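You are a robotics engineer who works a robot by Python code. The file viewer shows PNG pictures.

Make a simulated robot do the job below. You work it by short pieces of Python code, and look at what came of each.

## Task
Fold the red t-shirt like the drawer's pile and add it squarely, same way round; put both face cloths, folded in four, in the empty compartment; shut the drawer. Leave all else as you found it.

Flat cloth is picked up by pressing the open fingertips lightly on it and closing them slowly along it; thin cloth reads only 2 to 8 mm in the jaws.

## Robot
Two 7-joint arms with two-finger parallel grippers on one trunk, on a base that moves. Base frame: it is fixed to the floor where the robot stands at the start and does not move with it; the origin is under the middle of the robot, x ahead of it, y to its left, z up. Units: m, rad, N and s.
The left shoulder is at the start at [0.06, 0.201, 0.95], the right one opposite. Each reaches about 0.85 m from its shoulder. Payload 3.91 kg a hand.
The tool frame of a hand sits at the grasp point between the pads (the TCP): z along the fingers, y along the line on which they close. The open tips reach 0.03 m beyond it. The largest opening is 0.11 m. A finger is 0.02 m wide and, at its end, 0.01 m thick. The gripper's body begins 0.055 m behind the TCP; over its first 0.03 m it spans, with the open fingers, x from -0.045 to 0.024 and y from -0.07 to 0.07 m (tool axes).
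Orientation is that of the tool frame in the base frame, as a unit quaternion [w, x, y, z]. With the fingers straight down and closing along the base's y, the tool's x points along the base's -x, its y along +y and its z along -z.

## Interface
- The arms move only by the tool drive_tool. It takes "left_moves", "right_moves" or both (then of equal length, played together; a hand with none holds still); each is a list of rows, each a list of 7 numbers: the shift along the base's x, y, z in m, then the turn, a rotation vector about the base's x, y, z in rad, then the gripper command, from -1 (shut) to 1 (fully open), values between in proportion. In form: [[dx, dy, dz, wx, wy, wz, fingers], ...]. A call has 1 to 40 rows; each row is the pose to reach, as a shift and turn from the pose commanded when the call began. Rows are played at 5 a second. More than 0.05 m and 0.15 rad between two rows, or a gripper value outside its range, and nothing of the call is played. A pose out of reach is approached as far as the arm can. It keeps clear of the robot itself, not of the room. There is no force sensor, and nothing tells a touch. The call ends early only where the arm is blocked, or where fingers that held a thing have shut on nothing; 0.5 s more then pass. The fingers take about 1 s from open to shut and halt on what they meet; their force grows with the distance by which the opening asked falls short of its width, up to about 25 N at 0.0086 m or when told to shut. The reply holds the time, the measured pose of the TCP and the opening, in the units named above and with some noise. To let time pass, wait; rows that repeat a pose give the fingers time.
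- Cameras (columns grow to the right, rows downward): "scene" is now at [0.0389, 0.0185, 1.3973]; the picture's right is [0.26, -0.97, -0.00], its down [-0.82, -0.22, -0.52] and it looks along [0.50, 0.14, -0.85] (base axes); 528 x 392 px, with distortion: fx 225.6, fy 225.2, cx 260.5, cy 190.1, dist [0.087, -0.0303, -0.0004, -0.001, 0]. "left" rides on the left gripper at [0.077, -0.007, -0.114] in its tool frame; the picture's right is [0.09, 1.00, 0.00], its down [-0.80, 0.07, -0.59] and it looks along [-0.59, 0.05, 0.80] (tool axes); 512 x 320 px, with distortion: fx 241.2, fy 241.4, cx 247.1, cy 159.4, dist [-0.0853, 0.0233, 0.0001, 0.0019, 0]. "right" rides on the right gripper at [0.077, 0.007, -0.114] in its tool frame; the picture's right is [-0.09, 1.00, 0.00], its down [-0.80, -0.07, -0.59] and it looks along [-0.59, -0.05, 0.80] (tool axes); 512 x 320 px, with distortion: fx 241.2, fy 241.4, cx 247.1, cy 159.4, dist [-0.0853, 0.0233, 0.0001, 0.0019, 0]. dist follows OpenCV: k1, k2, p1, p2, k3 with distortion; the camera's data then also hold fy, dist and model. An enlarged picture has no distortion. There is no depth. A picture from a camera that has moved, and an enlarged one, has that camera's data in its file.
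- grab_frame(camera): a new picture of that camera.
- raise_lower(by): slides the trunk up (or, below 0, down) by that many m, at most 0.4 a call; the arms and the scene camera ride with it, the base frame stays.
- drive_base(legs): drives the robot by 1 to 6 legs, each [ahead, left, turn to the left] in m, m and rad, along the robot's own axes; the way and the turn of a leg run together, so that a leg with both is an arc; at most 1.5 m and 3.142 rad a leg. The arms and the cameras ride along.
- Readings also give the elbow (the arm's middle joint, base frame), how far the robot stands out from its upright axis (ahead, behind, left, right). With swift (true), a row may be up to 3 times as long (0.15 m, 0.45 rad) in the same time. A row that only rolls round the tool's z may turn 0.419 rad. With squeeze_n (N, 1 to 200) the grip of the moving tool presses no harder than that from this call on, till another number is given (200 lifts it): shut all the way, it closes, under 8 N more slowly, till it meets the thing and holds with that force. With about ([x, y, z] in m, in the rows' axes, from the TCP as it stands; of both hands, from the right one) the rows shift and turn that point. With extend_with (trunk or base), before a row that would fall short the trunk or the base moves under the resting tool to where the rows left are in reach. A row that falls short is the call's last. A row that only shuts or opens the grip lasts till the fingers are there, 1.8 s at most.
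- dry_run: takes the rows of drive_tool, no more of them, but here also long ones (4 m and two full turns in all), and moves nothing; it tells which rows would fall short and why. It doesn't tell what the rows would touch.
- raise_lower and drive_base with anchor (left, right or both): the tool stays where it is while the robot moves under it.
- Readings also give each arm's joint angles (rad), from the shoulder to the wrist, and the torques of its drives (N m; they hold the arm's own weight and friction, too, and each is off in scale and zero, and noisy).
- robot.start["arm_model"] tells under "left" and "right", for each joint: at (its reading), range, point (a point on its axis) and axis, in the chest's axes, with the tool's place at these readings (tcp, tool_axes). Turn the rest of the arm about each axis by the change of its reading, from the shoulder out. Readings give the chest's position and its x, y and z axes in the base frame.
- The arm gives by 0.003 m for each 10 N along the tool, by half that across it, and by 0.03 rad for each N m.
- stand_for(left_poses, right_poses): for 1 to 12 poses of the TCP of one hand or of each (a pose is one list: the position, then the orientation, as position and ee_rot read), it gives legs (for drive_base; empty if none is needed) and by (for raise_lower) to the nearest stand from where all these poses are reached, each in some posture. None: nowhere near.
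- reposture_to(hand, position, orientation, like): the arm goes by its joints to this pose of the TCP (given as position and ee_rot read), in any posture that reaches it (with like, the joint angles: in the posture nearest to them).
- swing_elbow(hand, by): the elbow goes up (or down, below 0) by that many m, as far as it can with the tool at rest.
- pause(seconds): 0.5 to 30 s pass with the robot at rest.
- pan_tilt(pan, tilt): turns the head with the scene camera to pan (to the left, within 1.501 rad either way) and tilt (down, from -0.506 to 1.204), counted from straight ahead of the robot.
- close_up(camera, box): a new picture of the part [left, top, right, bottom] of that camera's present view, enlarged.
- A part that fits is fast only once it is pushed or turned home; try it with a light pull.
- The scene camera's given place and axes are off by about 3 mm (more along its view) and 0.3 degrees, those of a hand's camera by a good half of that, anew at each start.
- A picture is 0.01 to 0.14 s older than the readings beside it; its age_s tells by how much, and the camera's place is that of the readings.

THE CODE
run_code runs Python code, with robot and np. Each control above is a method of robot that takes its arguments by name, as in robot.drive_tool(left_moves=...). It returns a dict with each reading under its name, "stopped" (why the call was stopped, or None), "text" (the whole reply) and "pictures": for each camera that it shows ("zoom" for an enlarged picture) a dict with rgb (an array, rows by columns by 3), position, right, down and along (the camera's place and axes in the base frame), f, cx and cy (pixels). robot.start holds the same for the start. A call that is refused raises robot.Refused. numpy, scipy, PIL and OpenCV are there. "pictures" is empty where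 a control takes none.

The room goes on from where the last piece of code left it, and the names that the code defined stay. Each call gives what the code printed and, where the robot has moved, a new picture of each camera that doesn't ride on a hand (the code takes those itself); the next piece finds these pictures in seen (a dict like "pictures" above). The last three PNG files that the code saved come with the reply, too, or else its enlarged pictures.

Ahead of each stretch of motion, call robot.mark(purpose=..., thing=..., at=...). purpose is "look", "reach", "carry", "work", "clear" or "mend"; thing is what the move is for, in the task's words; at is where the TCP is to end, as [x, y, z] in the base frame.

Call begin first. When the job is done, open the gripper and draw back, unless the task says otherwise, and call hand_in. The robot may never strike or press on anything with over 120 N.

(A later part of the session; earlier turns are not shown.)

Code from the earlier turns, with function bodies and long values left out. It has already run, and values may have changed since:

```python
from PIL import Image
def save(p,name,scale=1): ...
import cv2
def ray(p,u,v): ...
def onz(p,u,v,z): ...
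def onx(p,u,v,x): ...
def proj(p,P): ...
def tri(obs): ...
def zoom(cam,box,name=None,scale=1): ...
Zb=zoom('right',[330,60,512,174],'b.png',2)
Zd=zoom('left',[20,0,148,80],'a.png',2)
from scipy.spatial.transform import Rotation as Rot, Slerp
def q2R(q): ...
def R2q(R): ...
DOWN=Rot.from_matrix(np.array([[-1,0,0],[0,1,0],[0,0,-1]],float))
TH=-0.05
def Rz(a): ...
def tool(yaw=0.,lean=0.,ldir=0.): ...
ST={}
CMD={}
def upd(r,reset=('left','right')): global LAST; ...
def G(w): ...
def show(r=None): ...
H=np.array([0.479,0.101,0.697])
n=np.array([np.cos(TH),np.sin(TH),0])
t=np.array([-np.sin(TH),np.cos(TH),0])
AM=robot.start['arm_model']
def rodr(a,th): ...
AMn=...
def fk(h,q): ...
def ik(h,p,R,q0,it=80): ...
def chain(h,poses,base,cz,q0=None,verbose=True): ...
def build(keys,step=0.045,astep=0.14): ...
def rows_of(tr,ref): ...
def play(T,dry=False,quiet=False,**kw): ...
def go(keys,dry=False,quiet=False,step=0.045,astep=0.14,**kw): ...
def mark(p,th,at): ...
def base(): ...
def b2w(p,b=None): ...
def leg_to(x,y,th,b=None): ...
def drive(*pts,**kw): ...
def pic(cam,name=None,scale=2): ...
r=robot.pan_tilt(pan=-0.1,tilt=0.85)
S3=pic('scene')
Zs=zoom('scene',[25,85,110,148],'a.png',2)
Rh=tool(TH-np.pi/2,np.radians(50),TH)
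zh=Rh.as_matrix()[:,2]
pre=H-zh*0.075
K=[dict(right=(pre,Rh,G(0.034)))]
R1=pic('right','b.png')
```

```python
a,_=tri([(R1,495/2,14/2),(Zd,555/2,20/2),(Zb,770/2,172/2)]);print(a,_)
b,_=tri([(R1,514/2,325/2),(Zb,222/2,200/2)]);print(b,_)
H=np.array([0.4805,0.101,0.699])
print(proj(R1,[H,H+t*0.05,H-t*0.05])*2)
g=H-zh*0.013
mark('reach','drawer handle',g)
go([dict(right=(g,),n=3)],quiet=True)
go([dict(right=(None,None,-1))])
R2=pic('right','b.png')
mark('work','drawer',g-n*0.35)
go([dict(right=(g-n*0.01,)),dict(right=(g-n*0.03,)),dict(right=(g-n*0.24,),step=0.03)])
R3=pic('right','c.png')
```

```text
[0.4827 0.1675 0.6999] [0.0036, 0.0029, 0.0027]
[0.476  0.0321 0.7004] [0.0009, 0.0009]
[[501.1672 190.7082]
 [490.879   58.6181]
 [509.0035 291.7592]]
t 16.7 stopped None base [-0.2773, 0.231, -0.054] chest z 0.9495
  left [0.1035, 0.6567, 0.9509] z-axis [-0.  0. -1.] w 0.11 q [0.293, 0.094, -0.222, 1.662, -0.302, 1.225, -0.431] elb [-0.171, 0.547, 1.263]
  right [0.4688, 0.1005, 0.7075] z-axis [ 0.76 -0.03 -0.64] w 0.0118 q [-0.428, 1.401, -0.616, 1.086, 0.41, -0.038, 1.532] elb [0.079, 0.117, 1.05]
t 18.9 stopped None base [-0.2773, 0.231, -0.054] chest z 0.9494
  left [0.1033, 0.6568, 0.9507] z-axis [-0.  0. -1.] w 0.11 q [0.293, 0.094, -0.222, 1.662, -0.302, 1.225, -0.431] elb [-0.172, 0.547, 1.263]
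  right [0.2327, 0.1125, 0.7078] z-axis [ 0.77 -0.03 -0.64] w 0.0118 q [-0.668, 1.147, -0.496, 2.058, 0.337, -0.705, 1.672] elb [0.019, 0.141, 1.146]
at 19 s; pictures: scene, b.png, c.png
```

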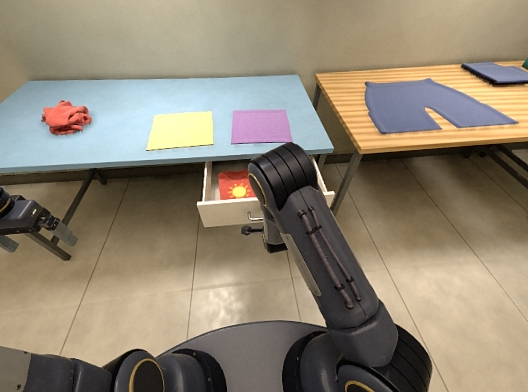

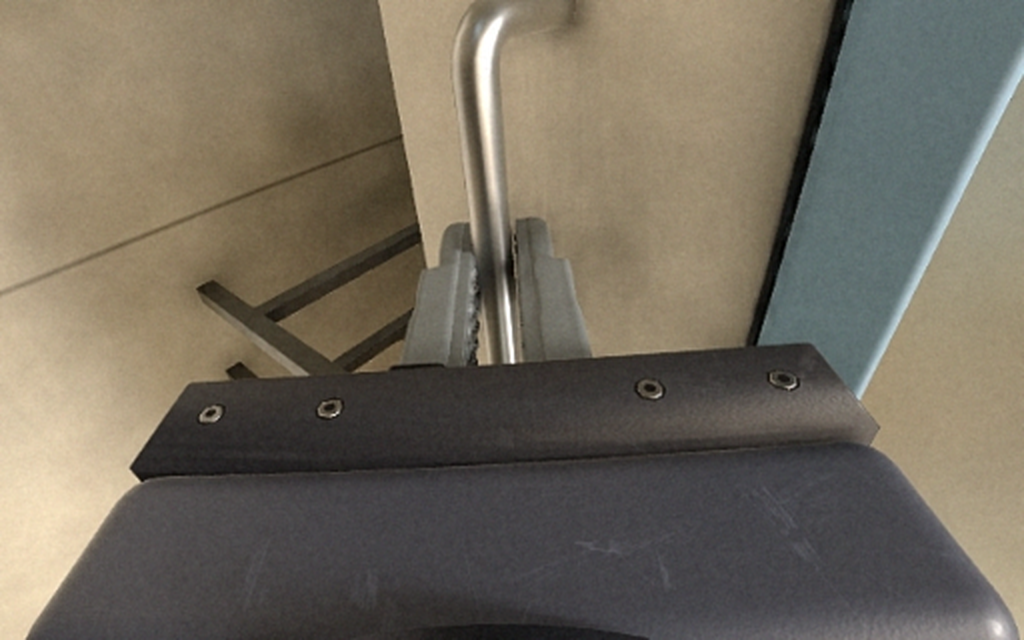

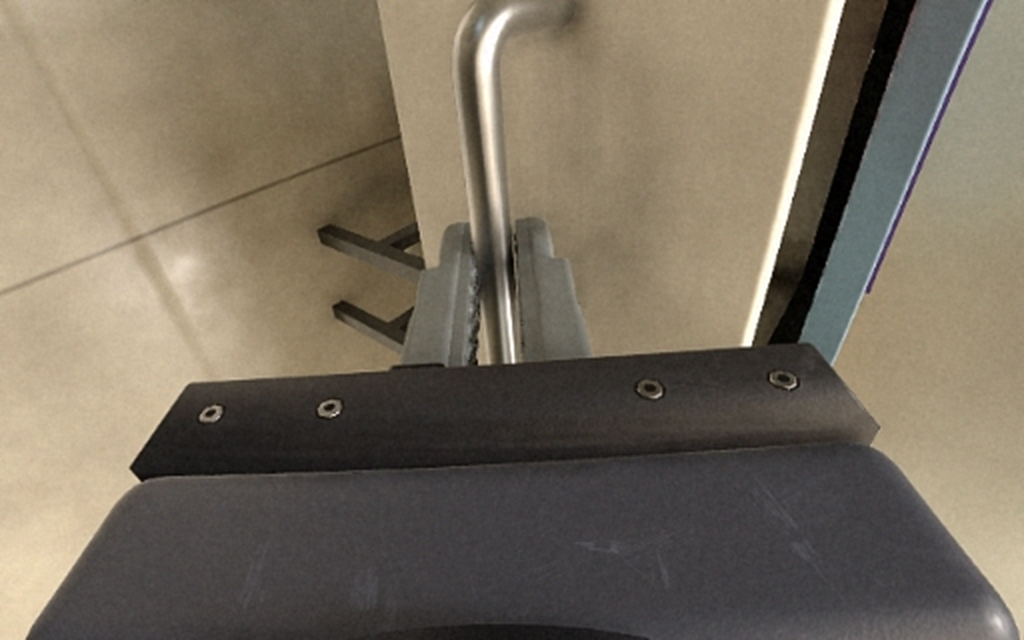

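```python
Z=zoom('scene',[190,145,300,227],'a.png',2)
print(LAST['right_joint torques'])
```

```text
[-4.4, -13.58, -0.72, 0.91, 0.29, -0.08, 0.13]
at 19 s; pictures: a.png
```

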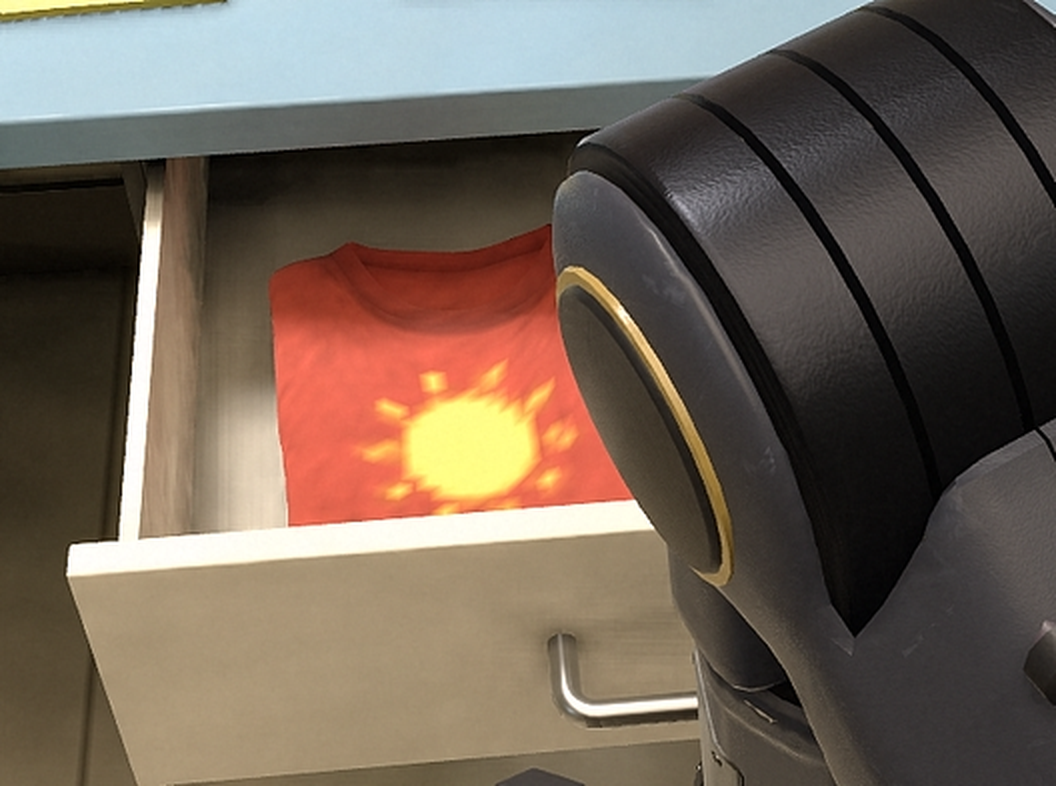

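```python
for z in (0.65,0.67,0.69): print(onz(Z,350/2,243/2,z),onz(Z,272/2,275/2,z))
go([dict(right=(g-n*0.32,),step=0.016)])
print(LAST['right_joint torques'],CMD['right'][0])
R3=pic('right','c.png')
```

```text
[0.5787 0.2576 0.65  ] [0.5616 0.2973 0.65  ]
[0.5575 0.2566 0.67  ] [0.5408 0.2952 0.67  ]
[0.5362 0.2555 0.69  ] [0.52   0.2931 0.69  ]
t 20.3 stopped None base [-0.2773, 0.231, -0.054] chest z 0.9494
  left [0.1035, 0.6569, 0.9508] z-axis [-0.  0. -1.] w 0.11 q [0.293, 0.094, -0.222, 1.662, -0.302, 1.227, -0.431] elb [-0.171, 0.547, 1.2629]
  right [0.1538, 0.1164, 0.7078] z-axis [ 0.77 -0.03 -0.64] w 0.0118 q [-0.735, 1.155, -0.422, 2.293, 0.414, -0.927, 1.717] elb [0.008, 0.158, 1.149]
[-3.24, -10.76, 0.98, 3.06, -0.05, 0.6, 0.09] [0.151  0.1175 0.7074]
at 20 s; pictures: scene, c.png
```

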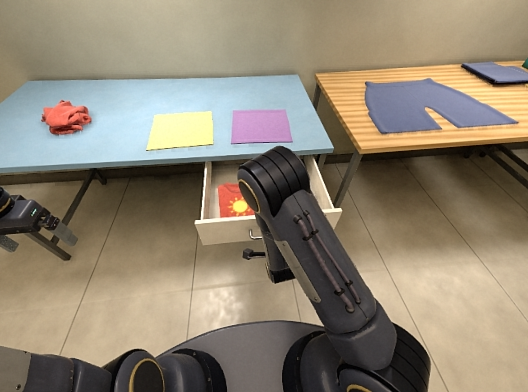

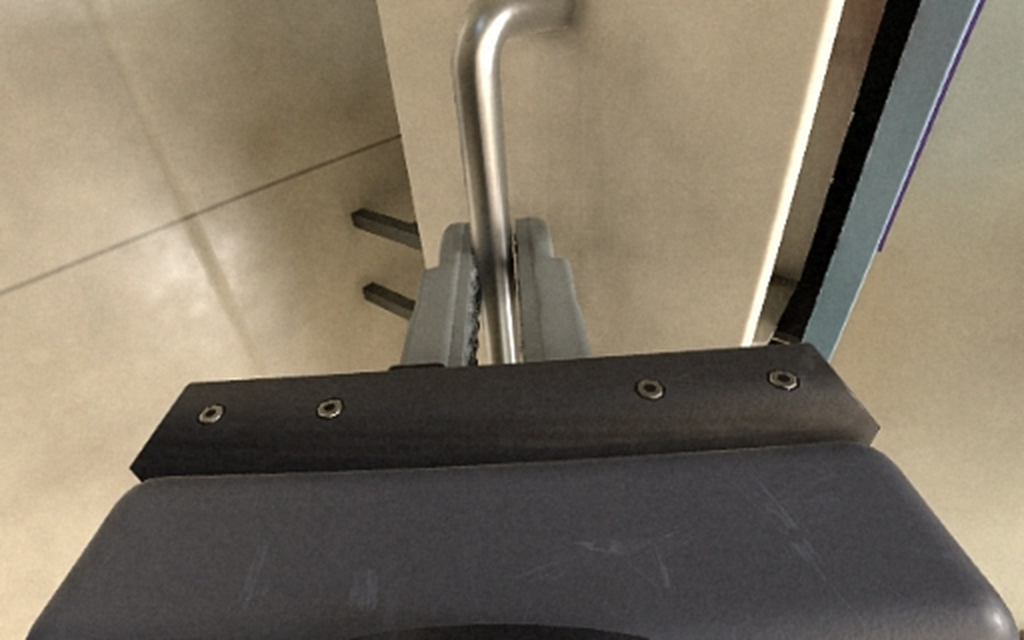

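```python
go([dict(right=(g-n*0.39,),step=0.012)],dry=True)
for d in (0.345,0.37,0.39):
    go([dict(right=(g-n*d,),step=0.012)],quiet=True)
    e=ST['right'][0]-CMD['right'][0]
    print(d,e,ST['right'][2],LAST['right_joint torques'])
    if e[0]>0.005 or LAST.get('bad') or abs(ST['right'][2]-0.0118)>0.002: break
R3=pic('right','c.png')
Z=zoom('scene',[185,150,345,270],'a.png',2)
```

```text
DRY 6 rows: every row is in reach
0.345 [ 0.0031 -0.0009  0.0004] 0.0118 [-3.88, -9.91, 1.04, 3.19, -0.15, 0.49, 0.21]
0.37 [ 0.0035 -0.0011  0.0004] 0.0118 [-2.89, -9.68, 1.47, 4.19, -0.06, 0.45, 0.19]
0.39 [ 0.0142 -0.0013  0.0028] 0.0119 [-2.9, -3.86, 7.78, 11.93, -1.16, 4.47, 0.29]
at 23 s; pictures: scene, c.png, a.png
```

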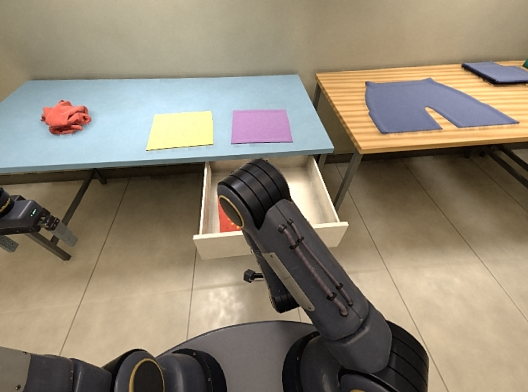

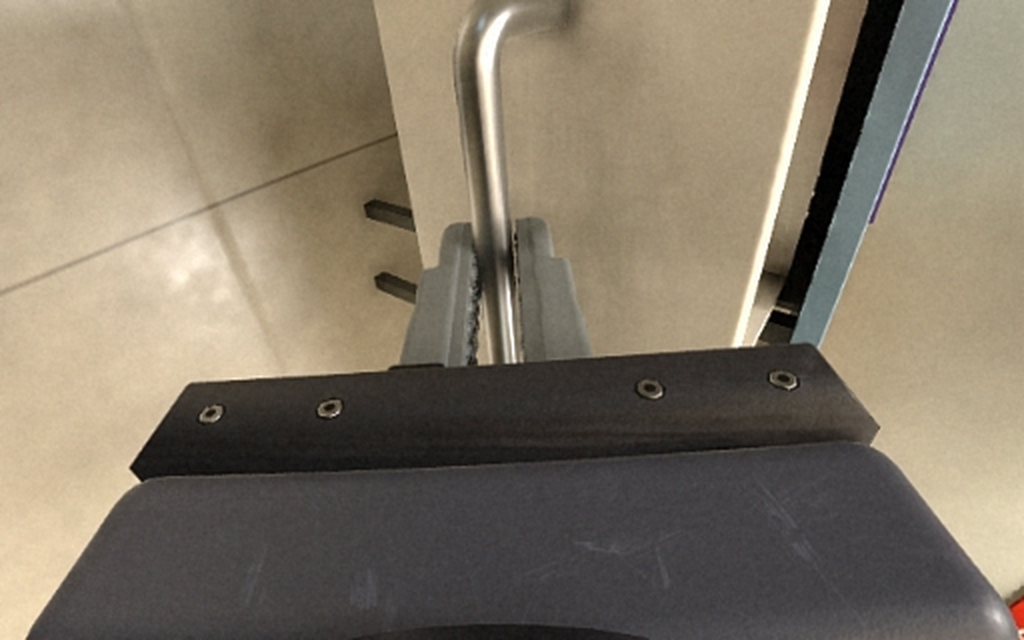

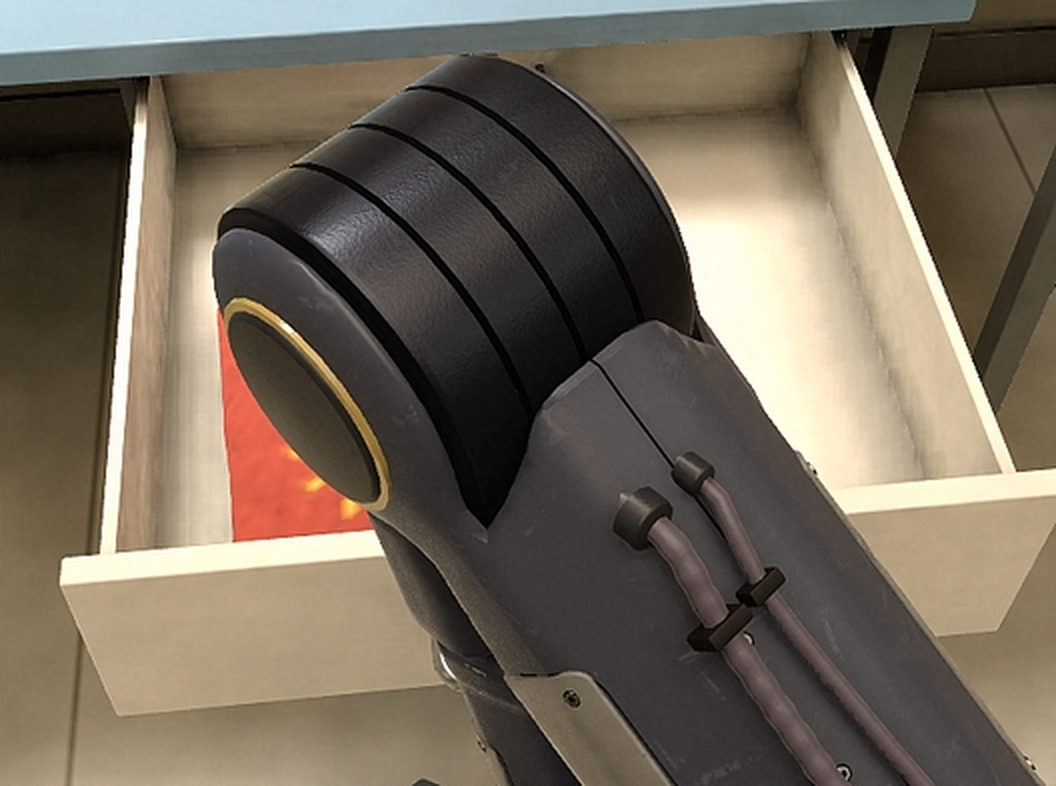

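```python
g2=g-n*0.373
mark('clear','drawer handle',[0.2,0.17,0.95])
go([dict(right=(g2,)),dict(right=(g2,None,G(0.034)),n=1)],quiet=True)
K=[dict(right=(g2-zh*0.03+[0,0,0.003],)),dict(right=(g2-zh*0.04+[0,0,0.07],tool(TH-1.35,np.radians(38),TH),G(0.05))),dict(right=([0.10,0.135,0.88],tool(TH-0.7,np.radians(15),TH),G(0.08))),dict(right=([0.19,0.16,0.95],tool(TH),1))]
go(K,dry=True)
go(K)
R4=pic('right','c.png')
```

```text
DRY 16 rows: every row is in reach
t 27.8 stopped None base [-0.2773, 0.231, -0.054] chest z 0.9494
  left [0.1034, 0.6568, 0.9509] z-axis [-0.  0. -1.] w 0.11 q [0.293, 0.096, -0.22, 1.66, -0.302, 1.225, -0.431] elb [-0.171, 0.547, 1.263]
  right [0.1886, 0.1595, 0.9498] z-axis [-0. -0. -1.] w 0.1098 q [-1.052, 0.761, -0.918, 1.461, 0.251, 1.269, 0.171] elb [-0.108, 0.122, 1.249]
at 28 s; pictures: scene, c.png
```

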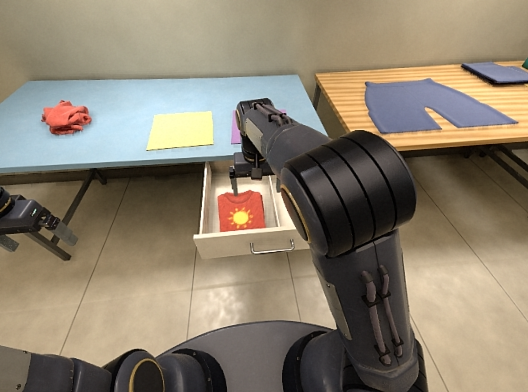

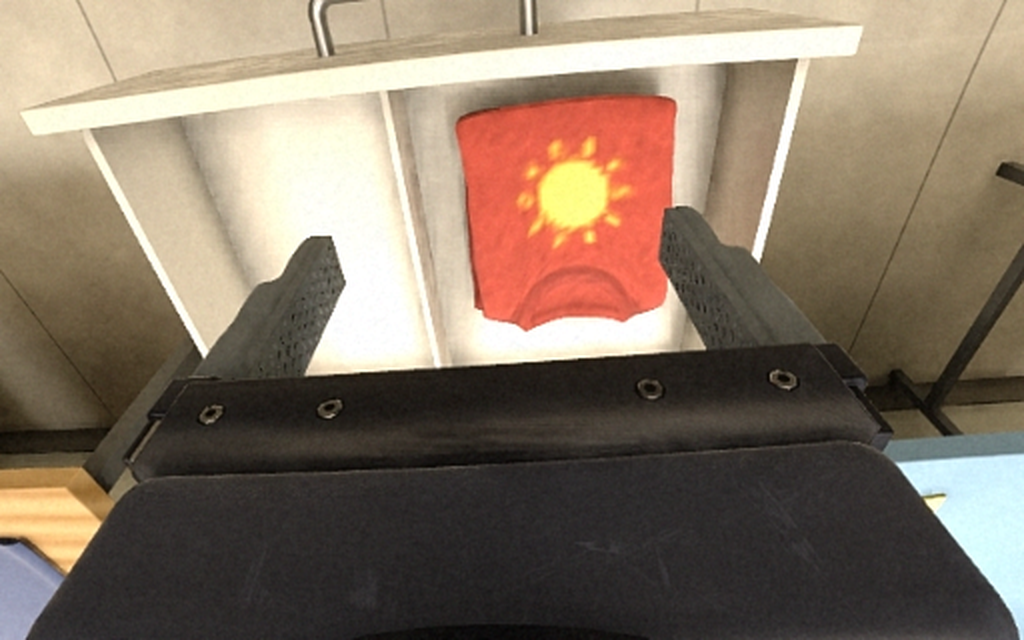

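```python
Zp1=zoom('right',[180,25,400,180],'a.png',2)
Zp2=zoom('scene',[200,175,285,238],'b.png',2)
Zp3=zoom('right',[215,120,300,175],'c.png',2)
```

```text
at 28 s; pictures: a.png, b.png, c.png
```

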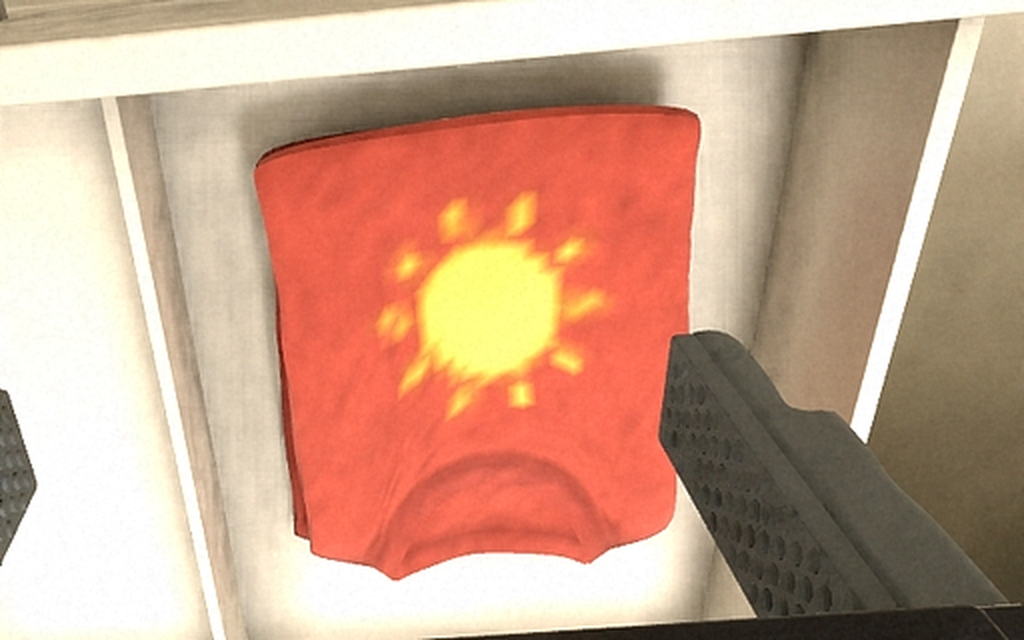

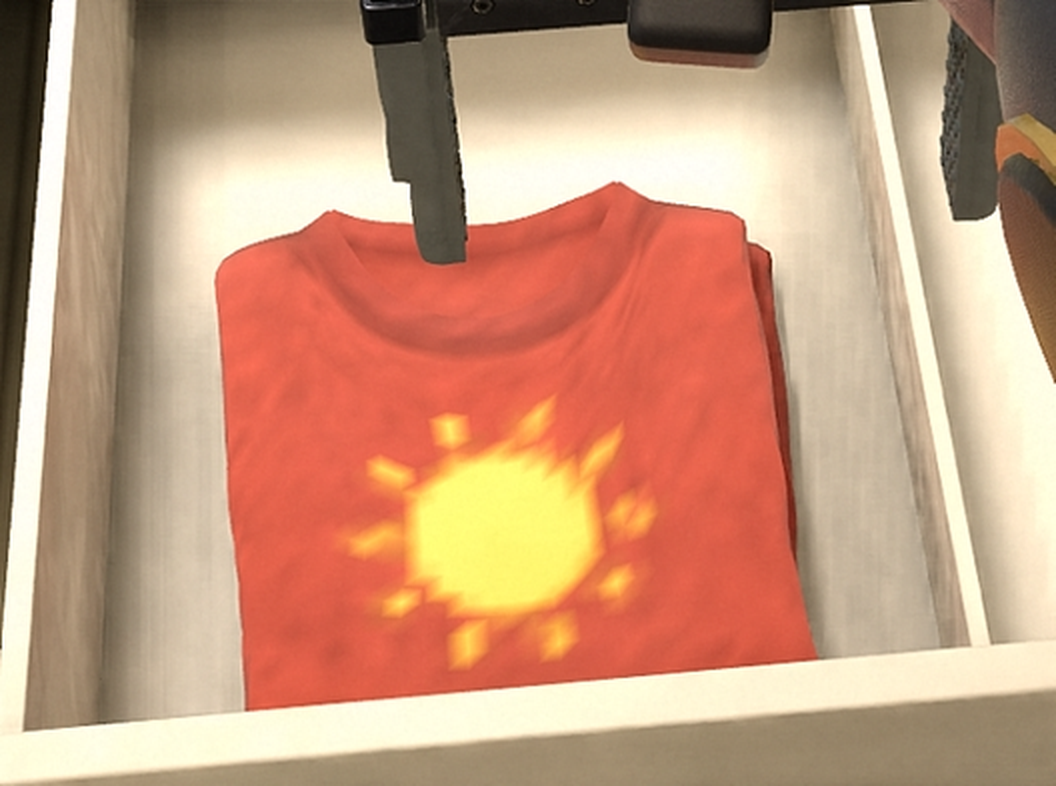

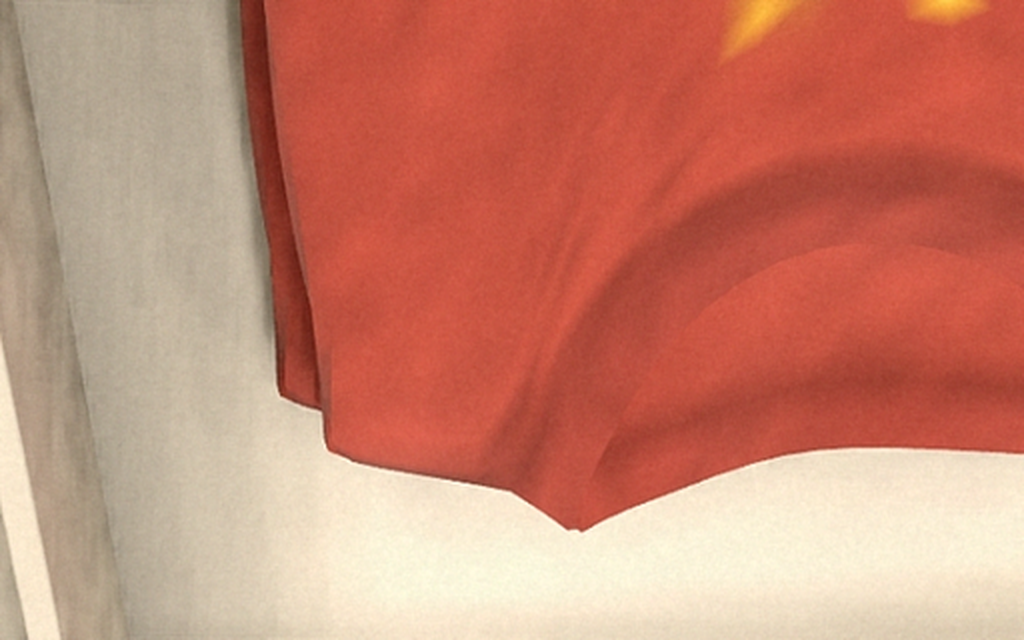

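```python
for nm,a,b in [('neckR',(396,578),(617,183)),('neckL',(589,562),(332,211)),('sun',(488,308),(505,535)),('cornR',(312,552),(744,217)),('ray',(520,395),(450,430)),('ray2',(455,215),(557,637)),('low cornR',(297,535),(770,253))]:
    print(nm,tri([(Zp1,a[0]/2,a[1]/2),(Zp2,b[0]/2,b[1]/2)]))
def T2(P): # table frame: u along n (depth), v along t (left)
    P=np.array(P,float); return np.stack([P@n,P@t,P[...,2]],-1)
def W(u,v,z): return u*n+v*t+np.array([0,0,z])
for z in (0.67,0.68):
  print(z)
  for nm,a in [('nearR',(256,168)),('nearMid',(480,115)),('nearL',(699,115)),('farR',(312,552)),('farL',(672,522)),('neckR',(396,578)),('neckL',(589,562)),('backneck',(495,552)),('frontneck',(500,455)),('sun',(488,308)),('edgeR',(280,340)),('edgeL',(689,320))]:
    print(' ',nm,T2(onz(Zp1,a[0]/2,a[1]/2,z)))
S4=seen['scene']
print('front top corners',[T2(tri([(R4,a[0]/2,a[1]/2),(Z,b[0]/2,b[1]/2)])[0]) for a,b in [((862,26),(60,586)),((857,53),(63,558))]])
for z in (0.75,0.76,0.77):
  print(z,[ (nm,T2(onz(R4,a[0]/2,a[1]/2,z)).round(3).tolist()) for nm,a in [('Lwall',(803,60)),('Lwall2',(760,255)),('Rwall',(87,130)),('Rwall2',(203,355))]])
  print('   ',T2(onz(Z,108/2,550/2,z)),T2(onz(Z,142/2,80/2,z)),T2(onz(Z,1008/2,470/2,z)),T2(onz(Z,838/2,35/2,z)))
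print('divider',T2(tri([(Zp1,110/2,98/2),(Zp2,990/2,700/2)])[0]))
for z in (0.70,0.72,0.74,0.76):print(z,T2(onz(Zp1,110/2,98/2,z)),T2(onz(Zp1,216/2,638/2,z)),T2(onz(Zp2,980/2,640/2,z)),T2(onz(Zp2,862/2,10/2,z)))
for z in (0.63,0.64,0.65):print('floor',z,T2(onz(Zp1,808/2,35/2,z)),T2(onz(Zp2,103/2,720/2,z)),T2(onz(Z,176/2,150/2,z)),T2(onz(Z,800/2,108/2,z)),T2(onz(R4,182/2,118/2,z)),T2(onz(Zp1,150/2,97/2,z)))
```

```text
neckR (array([0.4188, 0.1619, 0.6709]), [0.002, 0.002])
neckL (array([0.4279, 0.2627, 0.6628]), [0.0011, 0.0011])
sun (array([0.2749, 0.2148, 0.6754]), [0.0017, 0.0017])
cornR (array([0.3768, 0.1238, 0.696 ]), [0.0015, 0.0015])
ray (array([0.321 , 0.2284, 0.6708]), [0.0021, 0.0021])
ray2 (array([0.2319, 0.2027, 0.6814]), [0.0018, 0.0018])
low cornR (array([0.3953, 0.112 , 0.6534]), [0.0014, 0.0014])
0.67
  nearR [0.1994 0.1349 0.67  ]
  nearMid [0.1873 0.2234 0.67  ]
  nearL [0.1944 0.3072 0.67  ]
  farR [0.3892 0.1386 0.67  ]
  farL [0.3856 0.3208 0.67  ]
  neckR [0.4097 0.1809 0.67  ]
  neckL [0.4075 0.2811 0.67  ]
  backneck [0.397  0.2325 0.67  ]
  frontneck [0.3394 0.2339 0.67  ]
  sun [0.2653 0.2273 0.67  ]
  edgeR [0.2724 0.1358 0.67  ]
  edgeL [0.2781 0.3147 0.67  ]
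0.68
  nearR [0.1969 0.1359 0.68  ]
  nearMid [0.1852 0.2221 0.68  ]
  nearL [0.1921 0.3039 0.68  ]
  farR [0.3819 0.1395 0.68  ]
  farL [0.3784 0.3171 0.68  ]
  neckR [0.4019 0.1808 0.68  ]
  neckL [0.3997 0.2784 0.68  ]
  backneck [0.3895 0.231  0.68  ]
  frontneck [0.3334 0.2324 0.68  ]
  sun [0.2612 0.226  0.68  ]
  edgeR [0.2681 0.1368 0.68  ]
  edgeL [0.2736 0.3112 0.68  ]
front top corners [array([0.1397, 0.3798, 0.7611]), array([0.153 , 0.3788, 0.7649])]
0.75 [('Lwall', [0.157, 0.355, 0.75]), ('Lwall2', [0.291, 0.359, 0.75]), ('Rwall', [0.156, -0.103, 0.75]), ('Rwall2', [0.353, -0.108, 0.75])]
    [0.1655 0.3616 0.75  ] [0.5203 0.3639 0.75  ] [ 0.166 -0.106  0.75 ] [ 0.5188 -0.1054  0.75  ]
0.76 [('Lwall', [0.155, 0.35, 0.76]), ('Lwall2', [0.285, 0.353, 0.76]), ('Rwall', [0.155, -0.094, 0.76]), ('Rwall2', [0.345, -0.099, 0.76])]
    [0.1594 0.3593 0.76  ] [0.5089 0.3615 0.76  ] [ 0.1599 -0.1013  0.76  ] [ 0.5073 -0.1006  0.76  ]
0.77 [('Lwall', [0.153, 0.344, 0.77]), ('Lwall2', [0.279, 0.347, 0.77]), ('Rwall', [0.153, -0.085, 0.77]), ('Rwall2', [0.337, -0.09, 0.77])]
    [0.1533 0.3569 0.77  ] [0.4974 0.3591 0.77  ] [ 0.1538 -0.0966  0.77  ] [ 0.4959 -0.0959  0.77  ]
divider [0.1595 0.0967 0.7288]
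0.7 [0.1644 0.0897 0.7   ] [0.4175 0.0872 0.7   ] [0.1966 0.092  0.7   ] [0.4585 0.0929 0.7   ]
0.72 [0.161  0.0944 0.72  ] [0.4002 0.092  0.72  ] [0.1843 0.0952 0.72  ] [0.4389 0.0961 0.72  ]
0.74 [0.1576 0.0991 0.74  ] [0.383  0.0968 0.74  ] [0.172  0.0984 0.74  ] [0.4192 0.0993 0.74  ]
0.76 [0.1543 0.1037 0.76  ] [0.3657 0.1016 0.76  ] [0.1597 0.1016 0.76  ] [0.3995 0.1025 0.76  ]
floor 0.63 [0.177  0.3603 0.63  ] [0.2387 0.3608 0.63  ] [0.5768 0.3631 0.63  ] [ 0.5749 -0.1113  0.63  ] [ 0.1776 -0.113   0.63  ] [0.1772 0.0902 0.63  ]
floor 0.64 [0.1753 0.356  0.64  ] [0.2325 0.3588 0.64  ] [0.5664 0.3611 0.64  ] [ 0.5645 -0.1072  0.64  ] [ 0.1758 -0.1063  0.64  ] [0.1755 0.0922 0.64  ]
floor 0.65 [0.1736 0.3517 0.65  ] [0.2264 0.3568 0.65  ] [0.556  0.3591 0.65  ] [ 0.5541 -0.1032  0.65  ] [ 0.1741 -0.0997  0.65  ] [0.1738 0.0941 0.65  ]
at 28 s; pictures: none, as the robot has not moved
```

```python
PILE=dict(u0=0.19,u1=0.39,neck=0.408,v0=0.136,v1=0.318,z=0.672)
print(T2(onz(S3,66,122,0.82)))
B1=W(0.19,0.98,0)
mark('reach','red t-shirt',b2w([0.36,-0.45,1.10],[B1[0],B1[1],TH]))
go([dict(right=(b2w([0.36,-0.45,0.95]),tool(base()[2]),1))],quiet=True)
S5=pic('scene'); Zdr=zoom('scene',[185,150,355,277],'a.png',2)
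A1=W(-0.16,0.70,0)
drive((A1[0],A1[1],TH),(B1[0],B1[1],TH))
upd(robot.raise_lower(by=0.15))
upd(robot.pan_tilt(pan=0.0,tilt=0.9));show()
```

```text
[0.7602 0.9655 0.82  ]
t 36.2 stopped None base [0.2261, 0.9714, -0.044] chest z 0.9494
  left [0.6045, 1.4023, 0.9519] z-axis [-0.  0. -1.] w 0.11 q [0.293, 0.096, -0.222, 1.66, -0.302, 1.227, -0.431] elb [0.332, 1.291, 1.262]
  right [0.5672, 0.5075, 0.9502] z-axis [ 0. -0. -1.] w 0.1098 q [-0.559, 0.225, -1.237, 1.667, -0.07, 1.185, -0.628] elb [0.34, 0.688, 1.273]
t 39.7 stopped None base [0.2261, 0.9715, -0.044] chest z 1.0998
  left [0.6053, 1.4026, 1.1016] z-axis [-0.  0. -1.] w 0.11 q [0.304, 0.096, -0.209, 1.662, -0.304, 1.225, -0.429] elb [0.332, 1.291, 1.413]
  right [0.5682, 0.5082, 1.1] z-axis [-0. -0. -1.] w 0.1098 q [-0.557, 0.227, -1.234, 1.667, -0.068, 1.183, -0.628] elb [0.34, 0.688, 1.423]
at 40 s; pictures: scene, a.png
```

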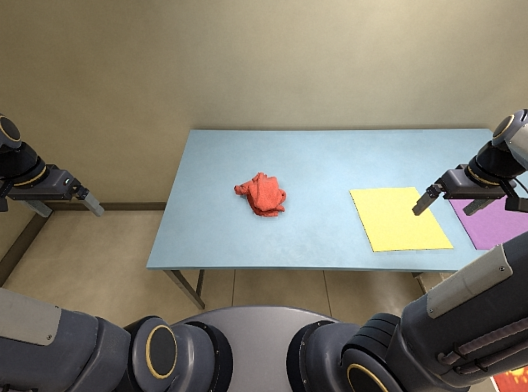

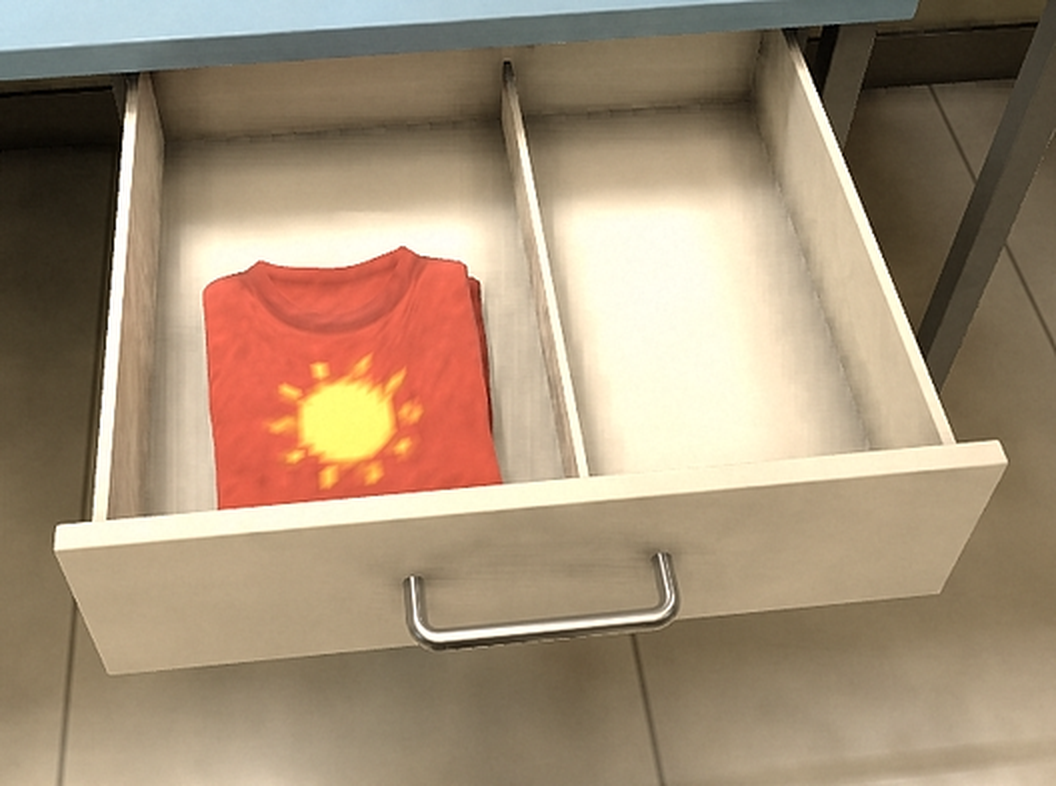

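```python
S6=pic('scene')
Z1=zoom('scene',[222,165,302,225],'a.png',2)
Z1b=zoom('scene',[228,168,268,198],'b.png',2)
Z1c=zoom('scene',[245,190,289,223],'c.png',2)
for uv in [(147,267),(192,130),(300,269),(440,272),(373,251),(349,190),(415,187),(453,248)]: print(uv,T2(onz(S6,*uv,0.8)))
```

```text
(147, 267) [0.4989 1.3558 0.8   ]
(192, 130) [1.232  1.3518 0.8   ]
(300, 269) [0.4916 0.8509 0.8   ]
(440, 272) [0.493  0.4053 0.8   ]
(373, 251) [0.5587 0.5932 0.8   ]
(349, 190) [0.8282 0.6098 0.8   ]
(415, 187) [0.846  0.3363 0.8   ]
(453, 248) [0.5761 0.3229 0.8   ]
at 40 s; pictures: a.png, b.png, c.png
```

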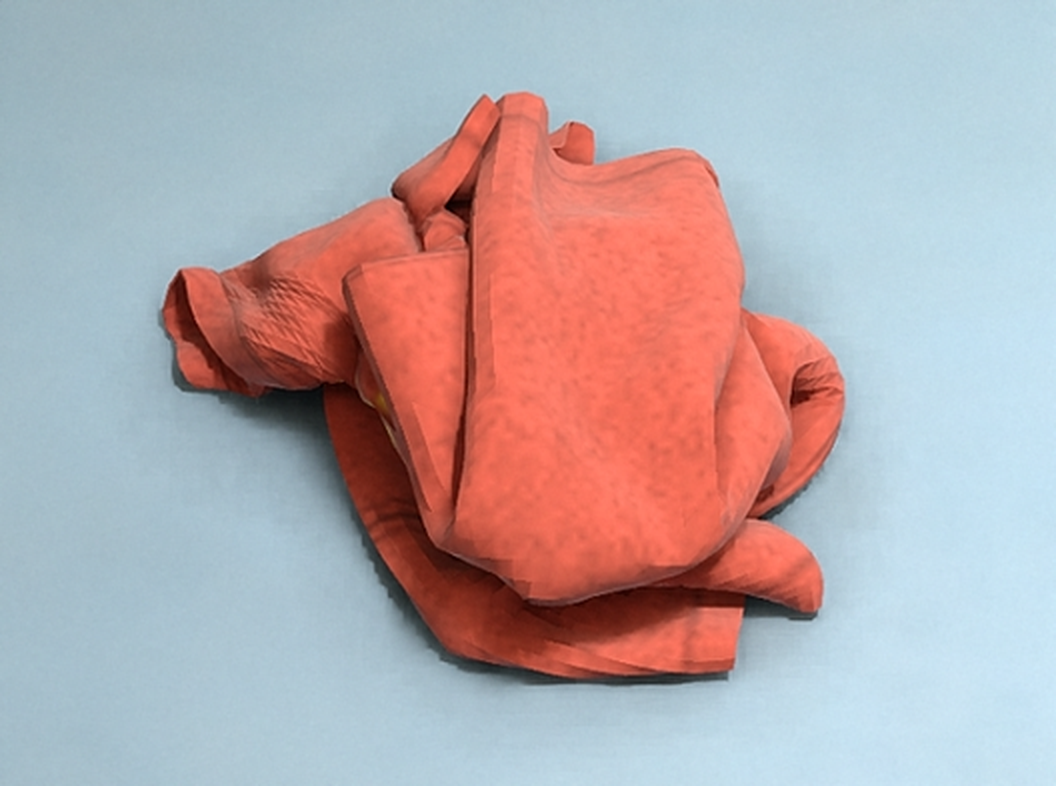

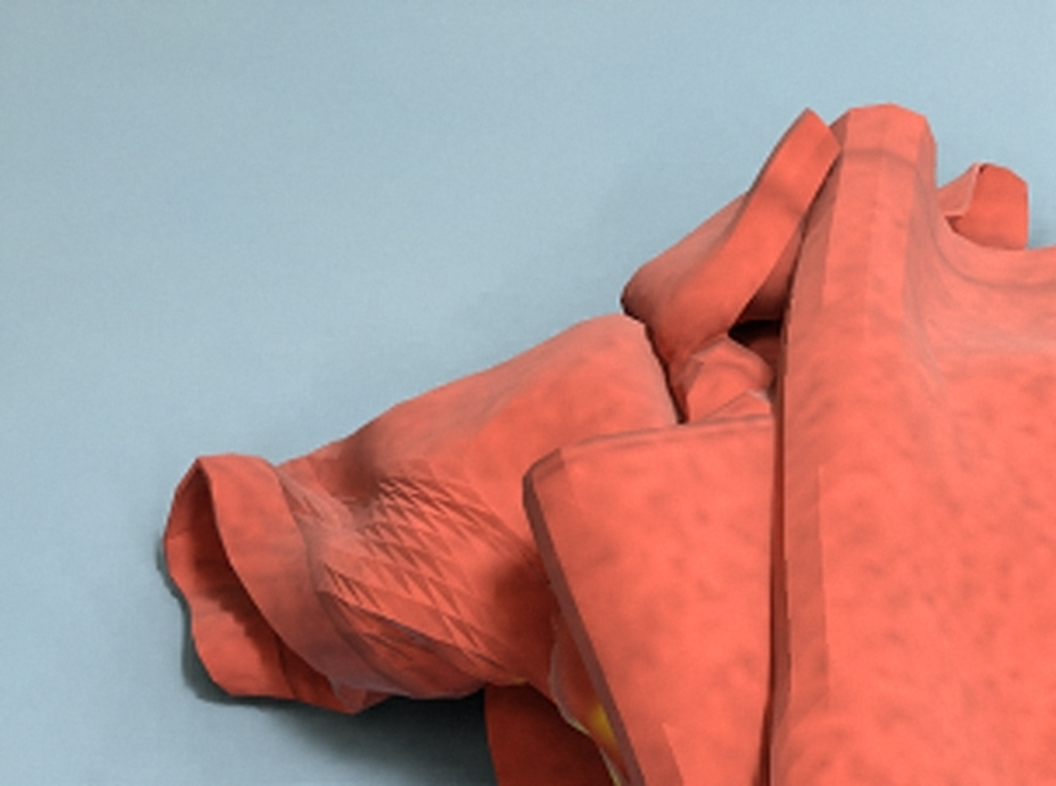

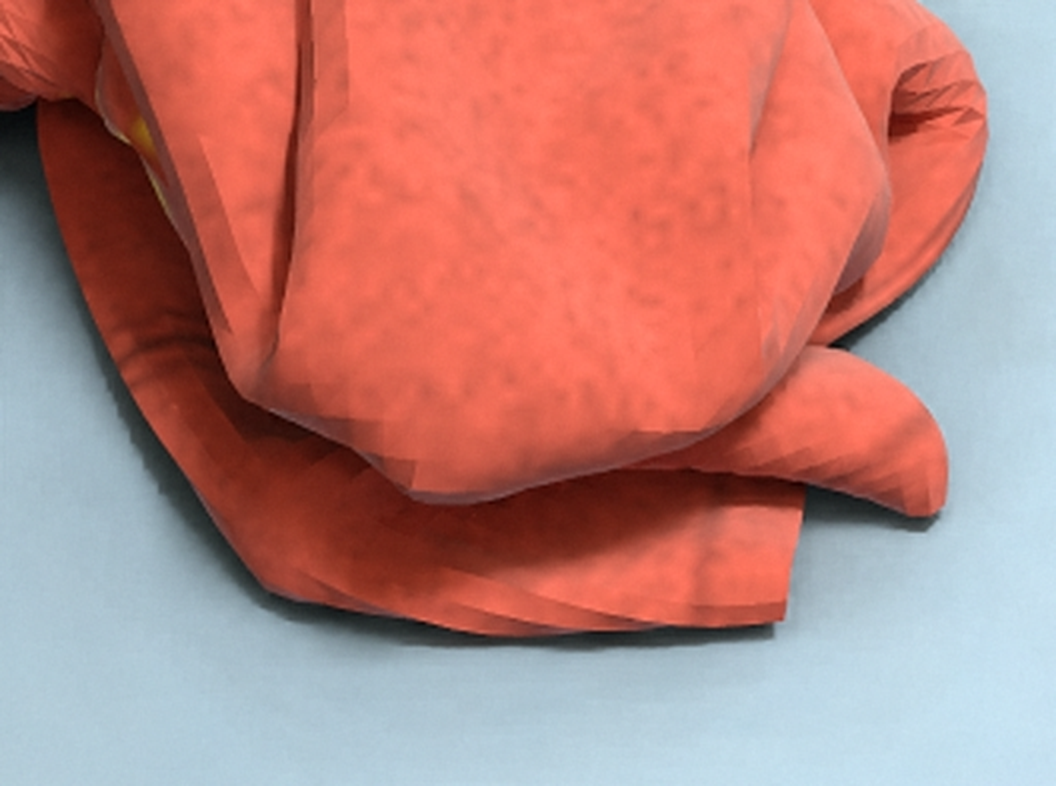

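```python
for nm,a,b in [('cuff corner',(733,668),(590,598)),('cuff fold tip',(818,610),(705,562)),('L near corner',(183,385),(218,450)),('L top',(185,268),(232,375)),('hem top',(520,95),(540,208)),('hem2',(485,95),(466,194)),('bend',(440,640),(340,605)),('heap near',(530,600),(385,542)),('heap left',(345,280),(252,297)),('heap nl',(432,540),(275,485)),('hemR',(700,152),(705,262))]:
    X,e=tri([(Z1,a[0]/2,a[1]/2),(Zs,b[0]/2,b[1]/2)]);print(nm,T2(X),e)
for nm,a in [('cuff corner',(733,668)),('bend',(440,640)),('seam',(368,528)),('sh',(327,400)),('mid',(560,675))]:
    print(nm,T2(onz(Z1,a[0]/2,a[1]/2,0.805)))
def topview(p,u0,u1,v0,v1,z,res=0.001,name=None,grid=0.05):
    us=np.arange(u1,u0,-res);vs=np.arange(v1,v0,-res)
    U,V=np.meshgrid(us,vs,indexing='ij')
    P=U[...,None]*n+V[...,None]*t+np.array([0,0,z])
    uv=proj(p,P.reshape(-1,3)).reshape(*U.shape,2).astype(np.float32)
    im=cv2.remap(np.ascontiguousarray(p['rgb'].astype(np.uint8)),uv[...,0],uv[...,1],cv2.INTER_CUBIC)
    raw=im.copy()
    if grid:
        ov=im.copy()
        for u in np.arange(np.ceil(u0/grid)*grid,u1,grid):
            y=int(round((u1-u)/res));cv2.line(ov,(0,y),(im.shape[1],y),(0,0,0),1)
        for v in np.arange(np.ceil(v0/grid)*grid,v1,grid):
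            x=int(round((v1-v)/res));cv2.line(ov,(x,0),(x,im.shape[0]),(0,0,0),1)
        im=cv2.addWeighted(ov,0.25,im,0.75,0)
        for u in np.arange(np.ceil(u0/grid)*grid,u1,grid): cv2.putText(im,'%.2f'%u,(2,int((u1-u)/res)-2),0,0.45,(0,0,0),1,cv2.LINE_AA)
        for v in np.arange(np.ceil(v0/grid)*grid,v1,grid): cv2.putText(im,'%.2f'%v,(int((v1-v)/res)+2,12),0,0.4,(0,0,0),1,cv2.LINE_AA)
    if name: Image.fromarray(im).save(name)
    return raw
_=topview(Z1,0.62,0.95,0.82,1.17,0.805,res=0.0004,name='a.png')
```

```text
cuff corner [0.6922 0.9166 0.806 ] [0.0002, 0.0002]
cuff fold tip [0.716  0.8893 0.8021] [0.0004, 0.0004]
L near corner [0.7953 1.0869 0.8096] [0.001, 0.001]
L top [0.8305 1.0892 0.8218] [0.0016, 0.0016]
hem top [0.8781 0.9806 0.8552] [0.0001, 0.0001]
hem2 [0.8636 0.9921 0.8698] [0.0006, 0.0006]
bend [0.7016 1.0045 0.8039] [0.0013, 0.0013]
heap near [0.7027 0.977  0.8261] [0.0002, 0.0002]
heap left [0.7886 1.0322 0.8713] [0.0013, 0.0013]
heap nl [0.7116 1.0055 0.8446] [0.0001, 0.0001]
hemR [0.8648 0.9233 0.8398] [0.0023, 0.0023]
cuff corner [0.693  0.9164 0.805 ]
bend [0.7022 1.0038 0.805 ]
seam [0.7427 1.0268 0.805 ]
sh [0.792  1.0417 0.805 ]
mid [0.6902 0.9679 0.805 ]
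at 40 s; pictures: a.png
```

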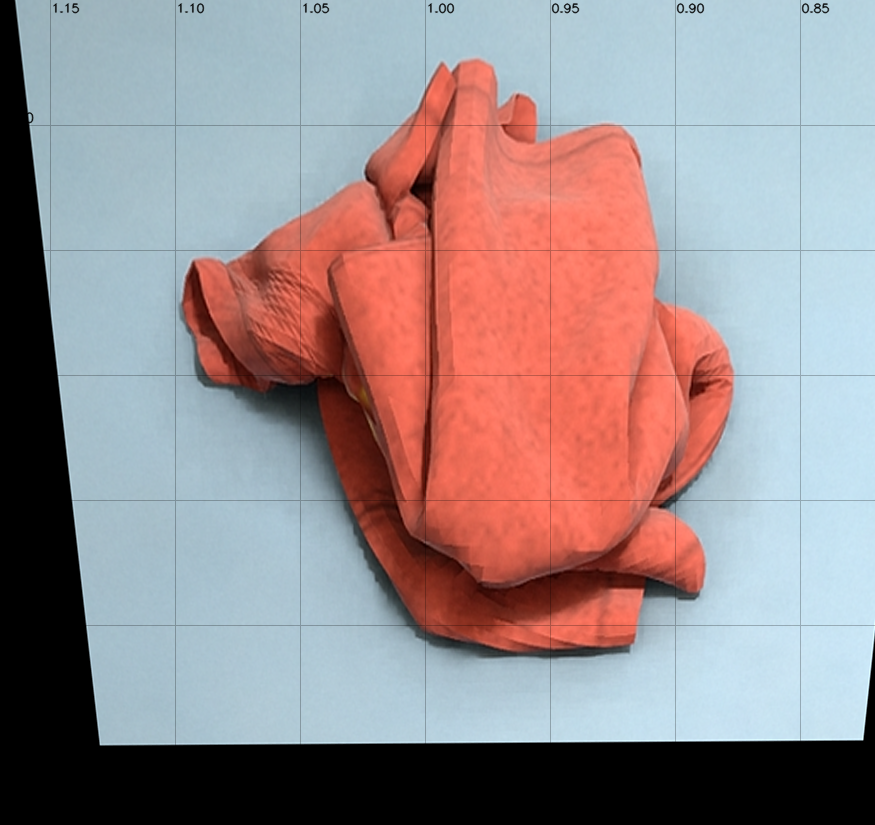

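```python
def TL(yaw=0,lean=0,ldir=0): return tool(TH+np.radians(yaw),np.radians(lean),TH+np.radians(ldir))
def cz(): return LAST['chest position'][2]
def chk(h,poses,b=None,c=None,q0=None): return chain(h,poses,base() if b is None else b,cz() if c is None else c,q0)
_=chk('left',[(W(0.70,1.25,1.0),TL(-45)),(W(0.81,1.10,0.92),TL(-90)),(W(0.81,1.08,0.83),TL(-90)),(W(0.78,1.15,1.1),TL(-90,20)),(W(0.78,1.22,1.35),TL(-90,50)),(W(0.9,1.22,1.3),TL(-90,60)),(W(0.56,1.22,0.84),TL(-90,0))])
_=chk('right',[(W(0.65,0.7,1.0),TL(45)),(W(0.70,0.92,0.92),TL(90)),(W(0.70,0.93,0.83),TL(90)),(W(0.75,0.85,1.1),TL(90,20)),(W(0.78,0.76,1.35),TL(90,50)),(W(0.9,0.76,1.3),TL(90,60)),(W(0.56,0.76,0.84),TL(90,0))])
```

```text
left [0.762 1.213 1.   ] err 0.0002 [ 0.07  0.62  0.03  1.47 -0.42  1.07 -0.63] elb [0.49 1.27 1.35]
left [0.864 1.058 0.92 ] err 0.0000 [-0.07  1.15  0.2   0.92 -0.57  1.2  -1.17] elb [0.6  1.18 1.24]
left [0.863 1.038 0.83 ] err 0.0000 [-0.06  1.33  0.18  0.88 -0.6   1.07 -1.14] elb [0.62 1.16 1.18]
left [0.837 1.11  1.1  ] err 0.0001 [-0.07  0.62  0.22  1.32 -0.63  1.02 -1.12] elb [0.49 1.24 1.36]
left [0.84  1.179 1.35 ] err 0.0000 [-0.05  0.29  0.28  1.15 -0.64  0.97 -1.3 ] elb [0.39 1.27 1.41]
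left [0.96  1.173 1.3  ] err 0.0000 [-0.03  0.58  0.23  0.97 -0.73  0.66 -1.27] elb [0.48 1.25 1.37]
left [0.62 1.19 0.84] err 0.0000 [ 0.13  0.73 -0.04  2.07 -0.86  0.43 -0.93] elb [0.52 1.27 1.33]
right [0.684 0.667 1.   ] err 0.0000 [-0.47  0.61 -0.81  1.68  0.1   0.93 -1.06] elb [0.45 0.75 1.39]
right [0.745 0.884 0.92 ] err 0.0000 [-0.58  0.99 -0.47  1.46  0.07  0.86 -1.32] elb [0.51 0.84 1.33]
right [0.746 0.894 0.83 ] err 0.0001 [-0.52  1.18 -0.43  1.43  0.1   0.69 -1.32] elb [0.55 0.86 1.28]
right [0.792 0.811 1.1  ] err 0.0000 [-0.69  0.63 -0.63  1.44 -0.06  0.88 -1.39] elb [0.43 0.79 1.4 ]
right [0.817 0.72  1.35 ] err 0.0000 [-0.77  0.34 -0.72  1.16 -0.18  0.88 -1.5 ] elb [0.35 0.73 1.43]
right [0.937 0.714 1.3  ] err 0.0000 [-0.47  0.62 -0.61  0.99  0.05  0.57 -1.64] elb [0.45 0.75 1.39]
right [0.597 0.731 0.84 ] err 0.0000 [-0.31  0.82 -0.53  2.08  0.09  0.29 -1.71] elb [0.51 0.75 1.34]
at 40 s; pictures: none, as the robot has not moved
```

```python
mark('reach','red t-shirt sleeves',W(0.70,0.93,0.83))
K=[dict(left=(W(0.81,1.105,0.915),TL(-90),G(0.08)),right=(W(0.70,0.905,0.915),TL(90),G(0.06)))]
go(K)
L=pic('left');R=pic('right')
ZL=zoom('left',[130,20,380,176],'a.png',2)
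ZR=zoom('right',[130,20,380,176],'b.png',2)
```

```text
t 43.2 stopped None base [0.2261, 0.9715, -0.044] chest z 1.0991
  left [0.8645, 1.0629, 0.9144] z-axis [ 0.  0. -1.] w 0.08 q [-0.072, 1.126, 0.171, 0.969, -0.552, 1.168, -1.176] elb [0.602, 1.185, 1.243]
  right [0.7446, 0.8677, 0.9149] z-axis [-0.  0. -1.] w 0.0601 q [-0.546, 0.951, -0.445, 1.506, 0.03, 0.827, -1.326] elb [0.517, 0.823, 1.333]
at 43 s; pictures: scene, a.png, b.png
```

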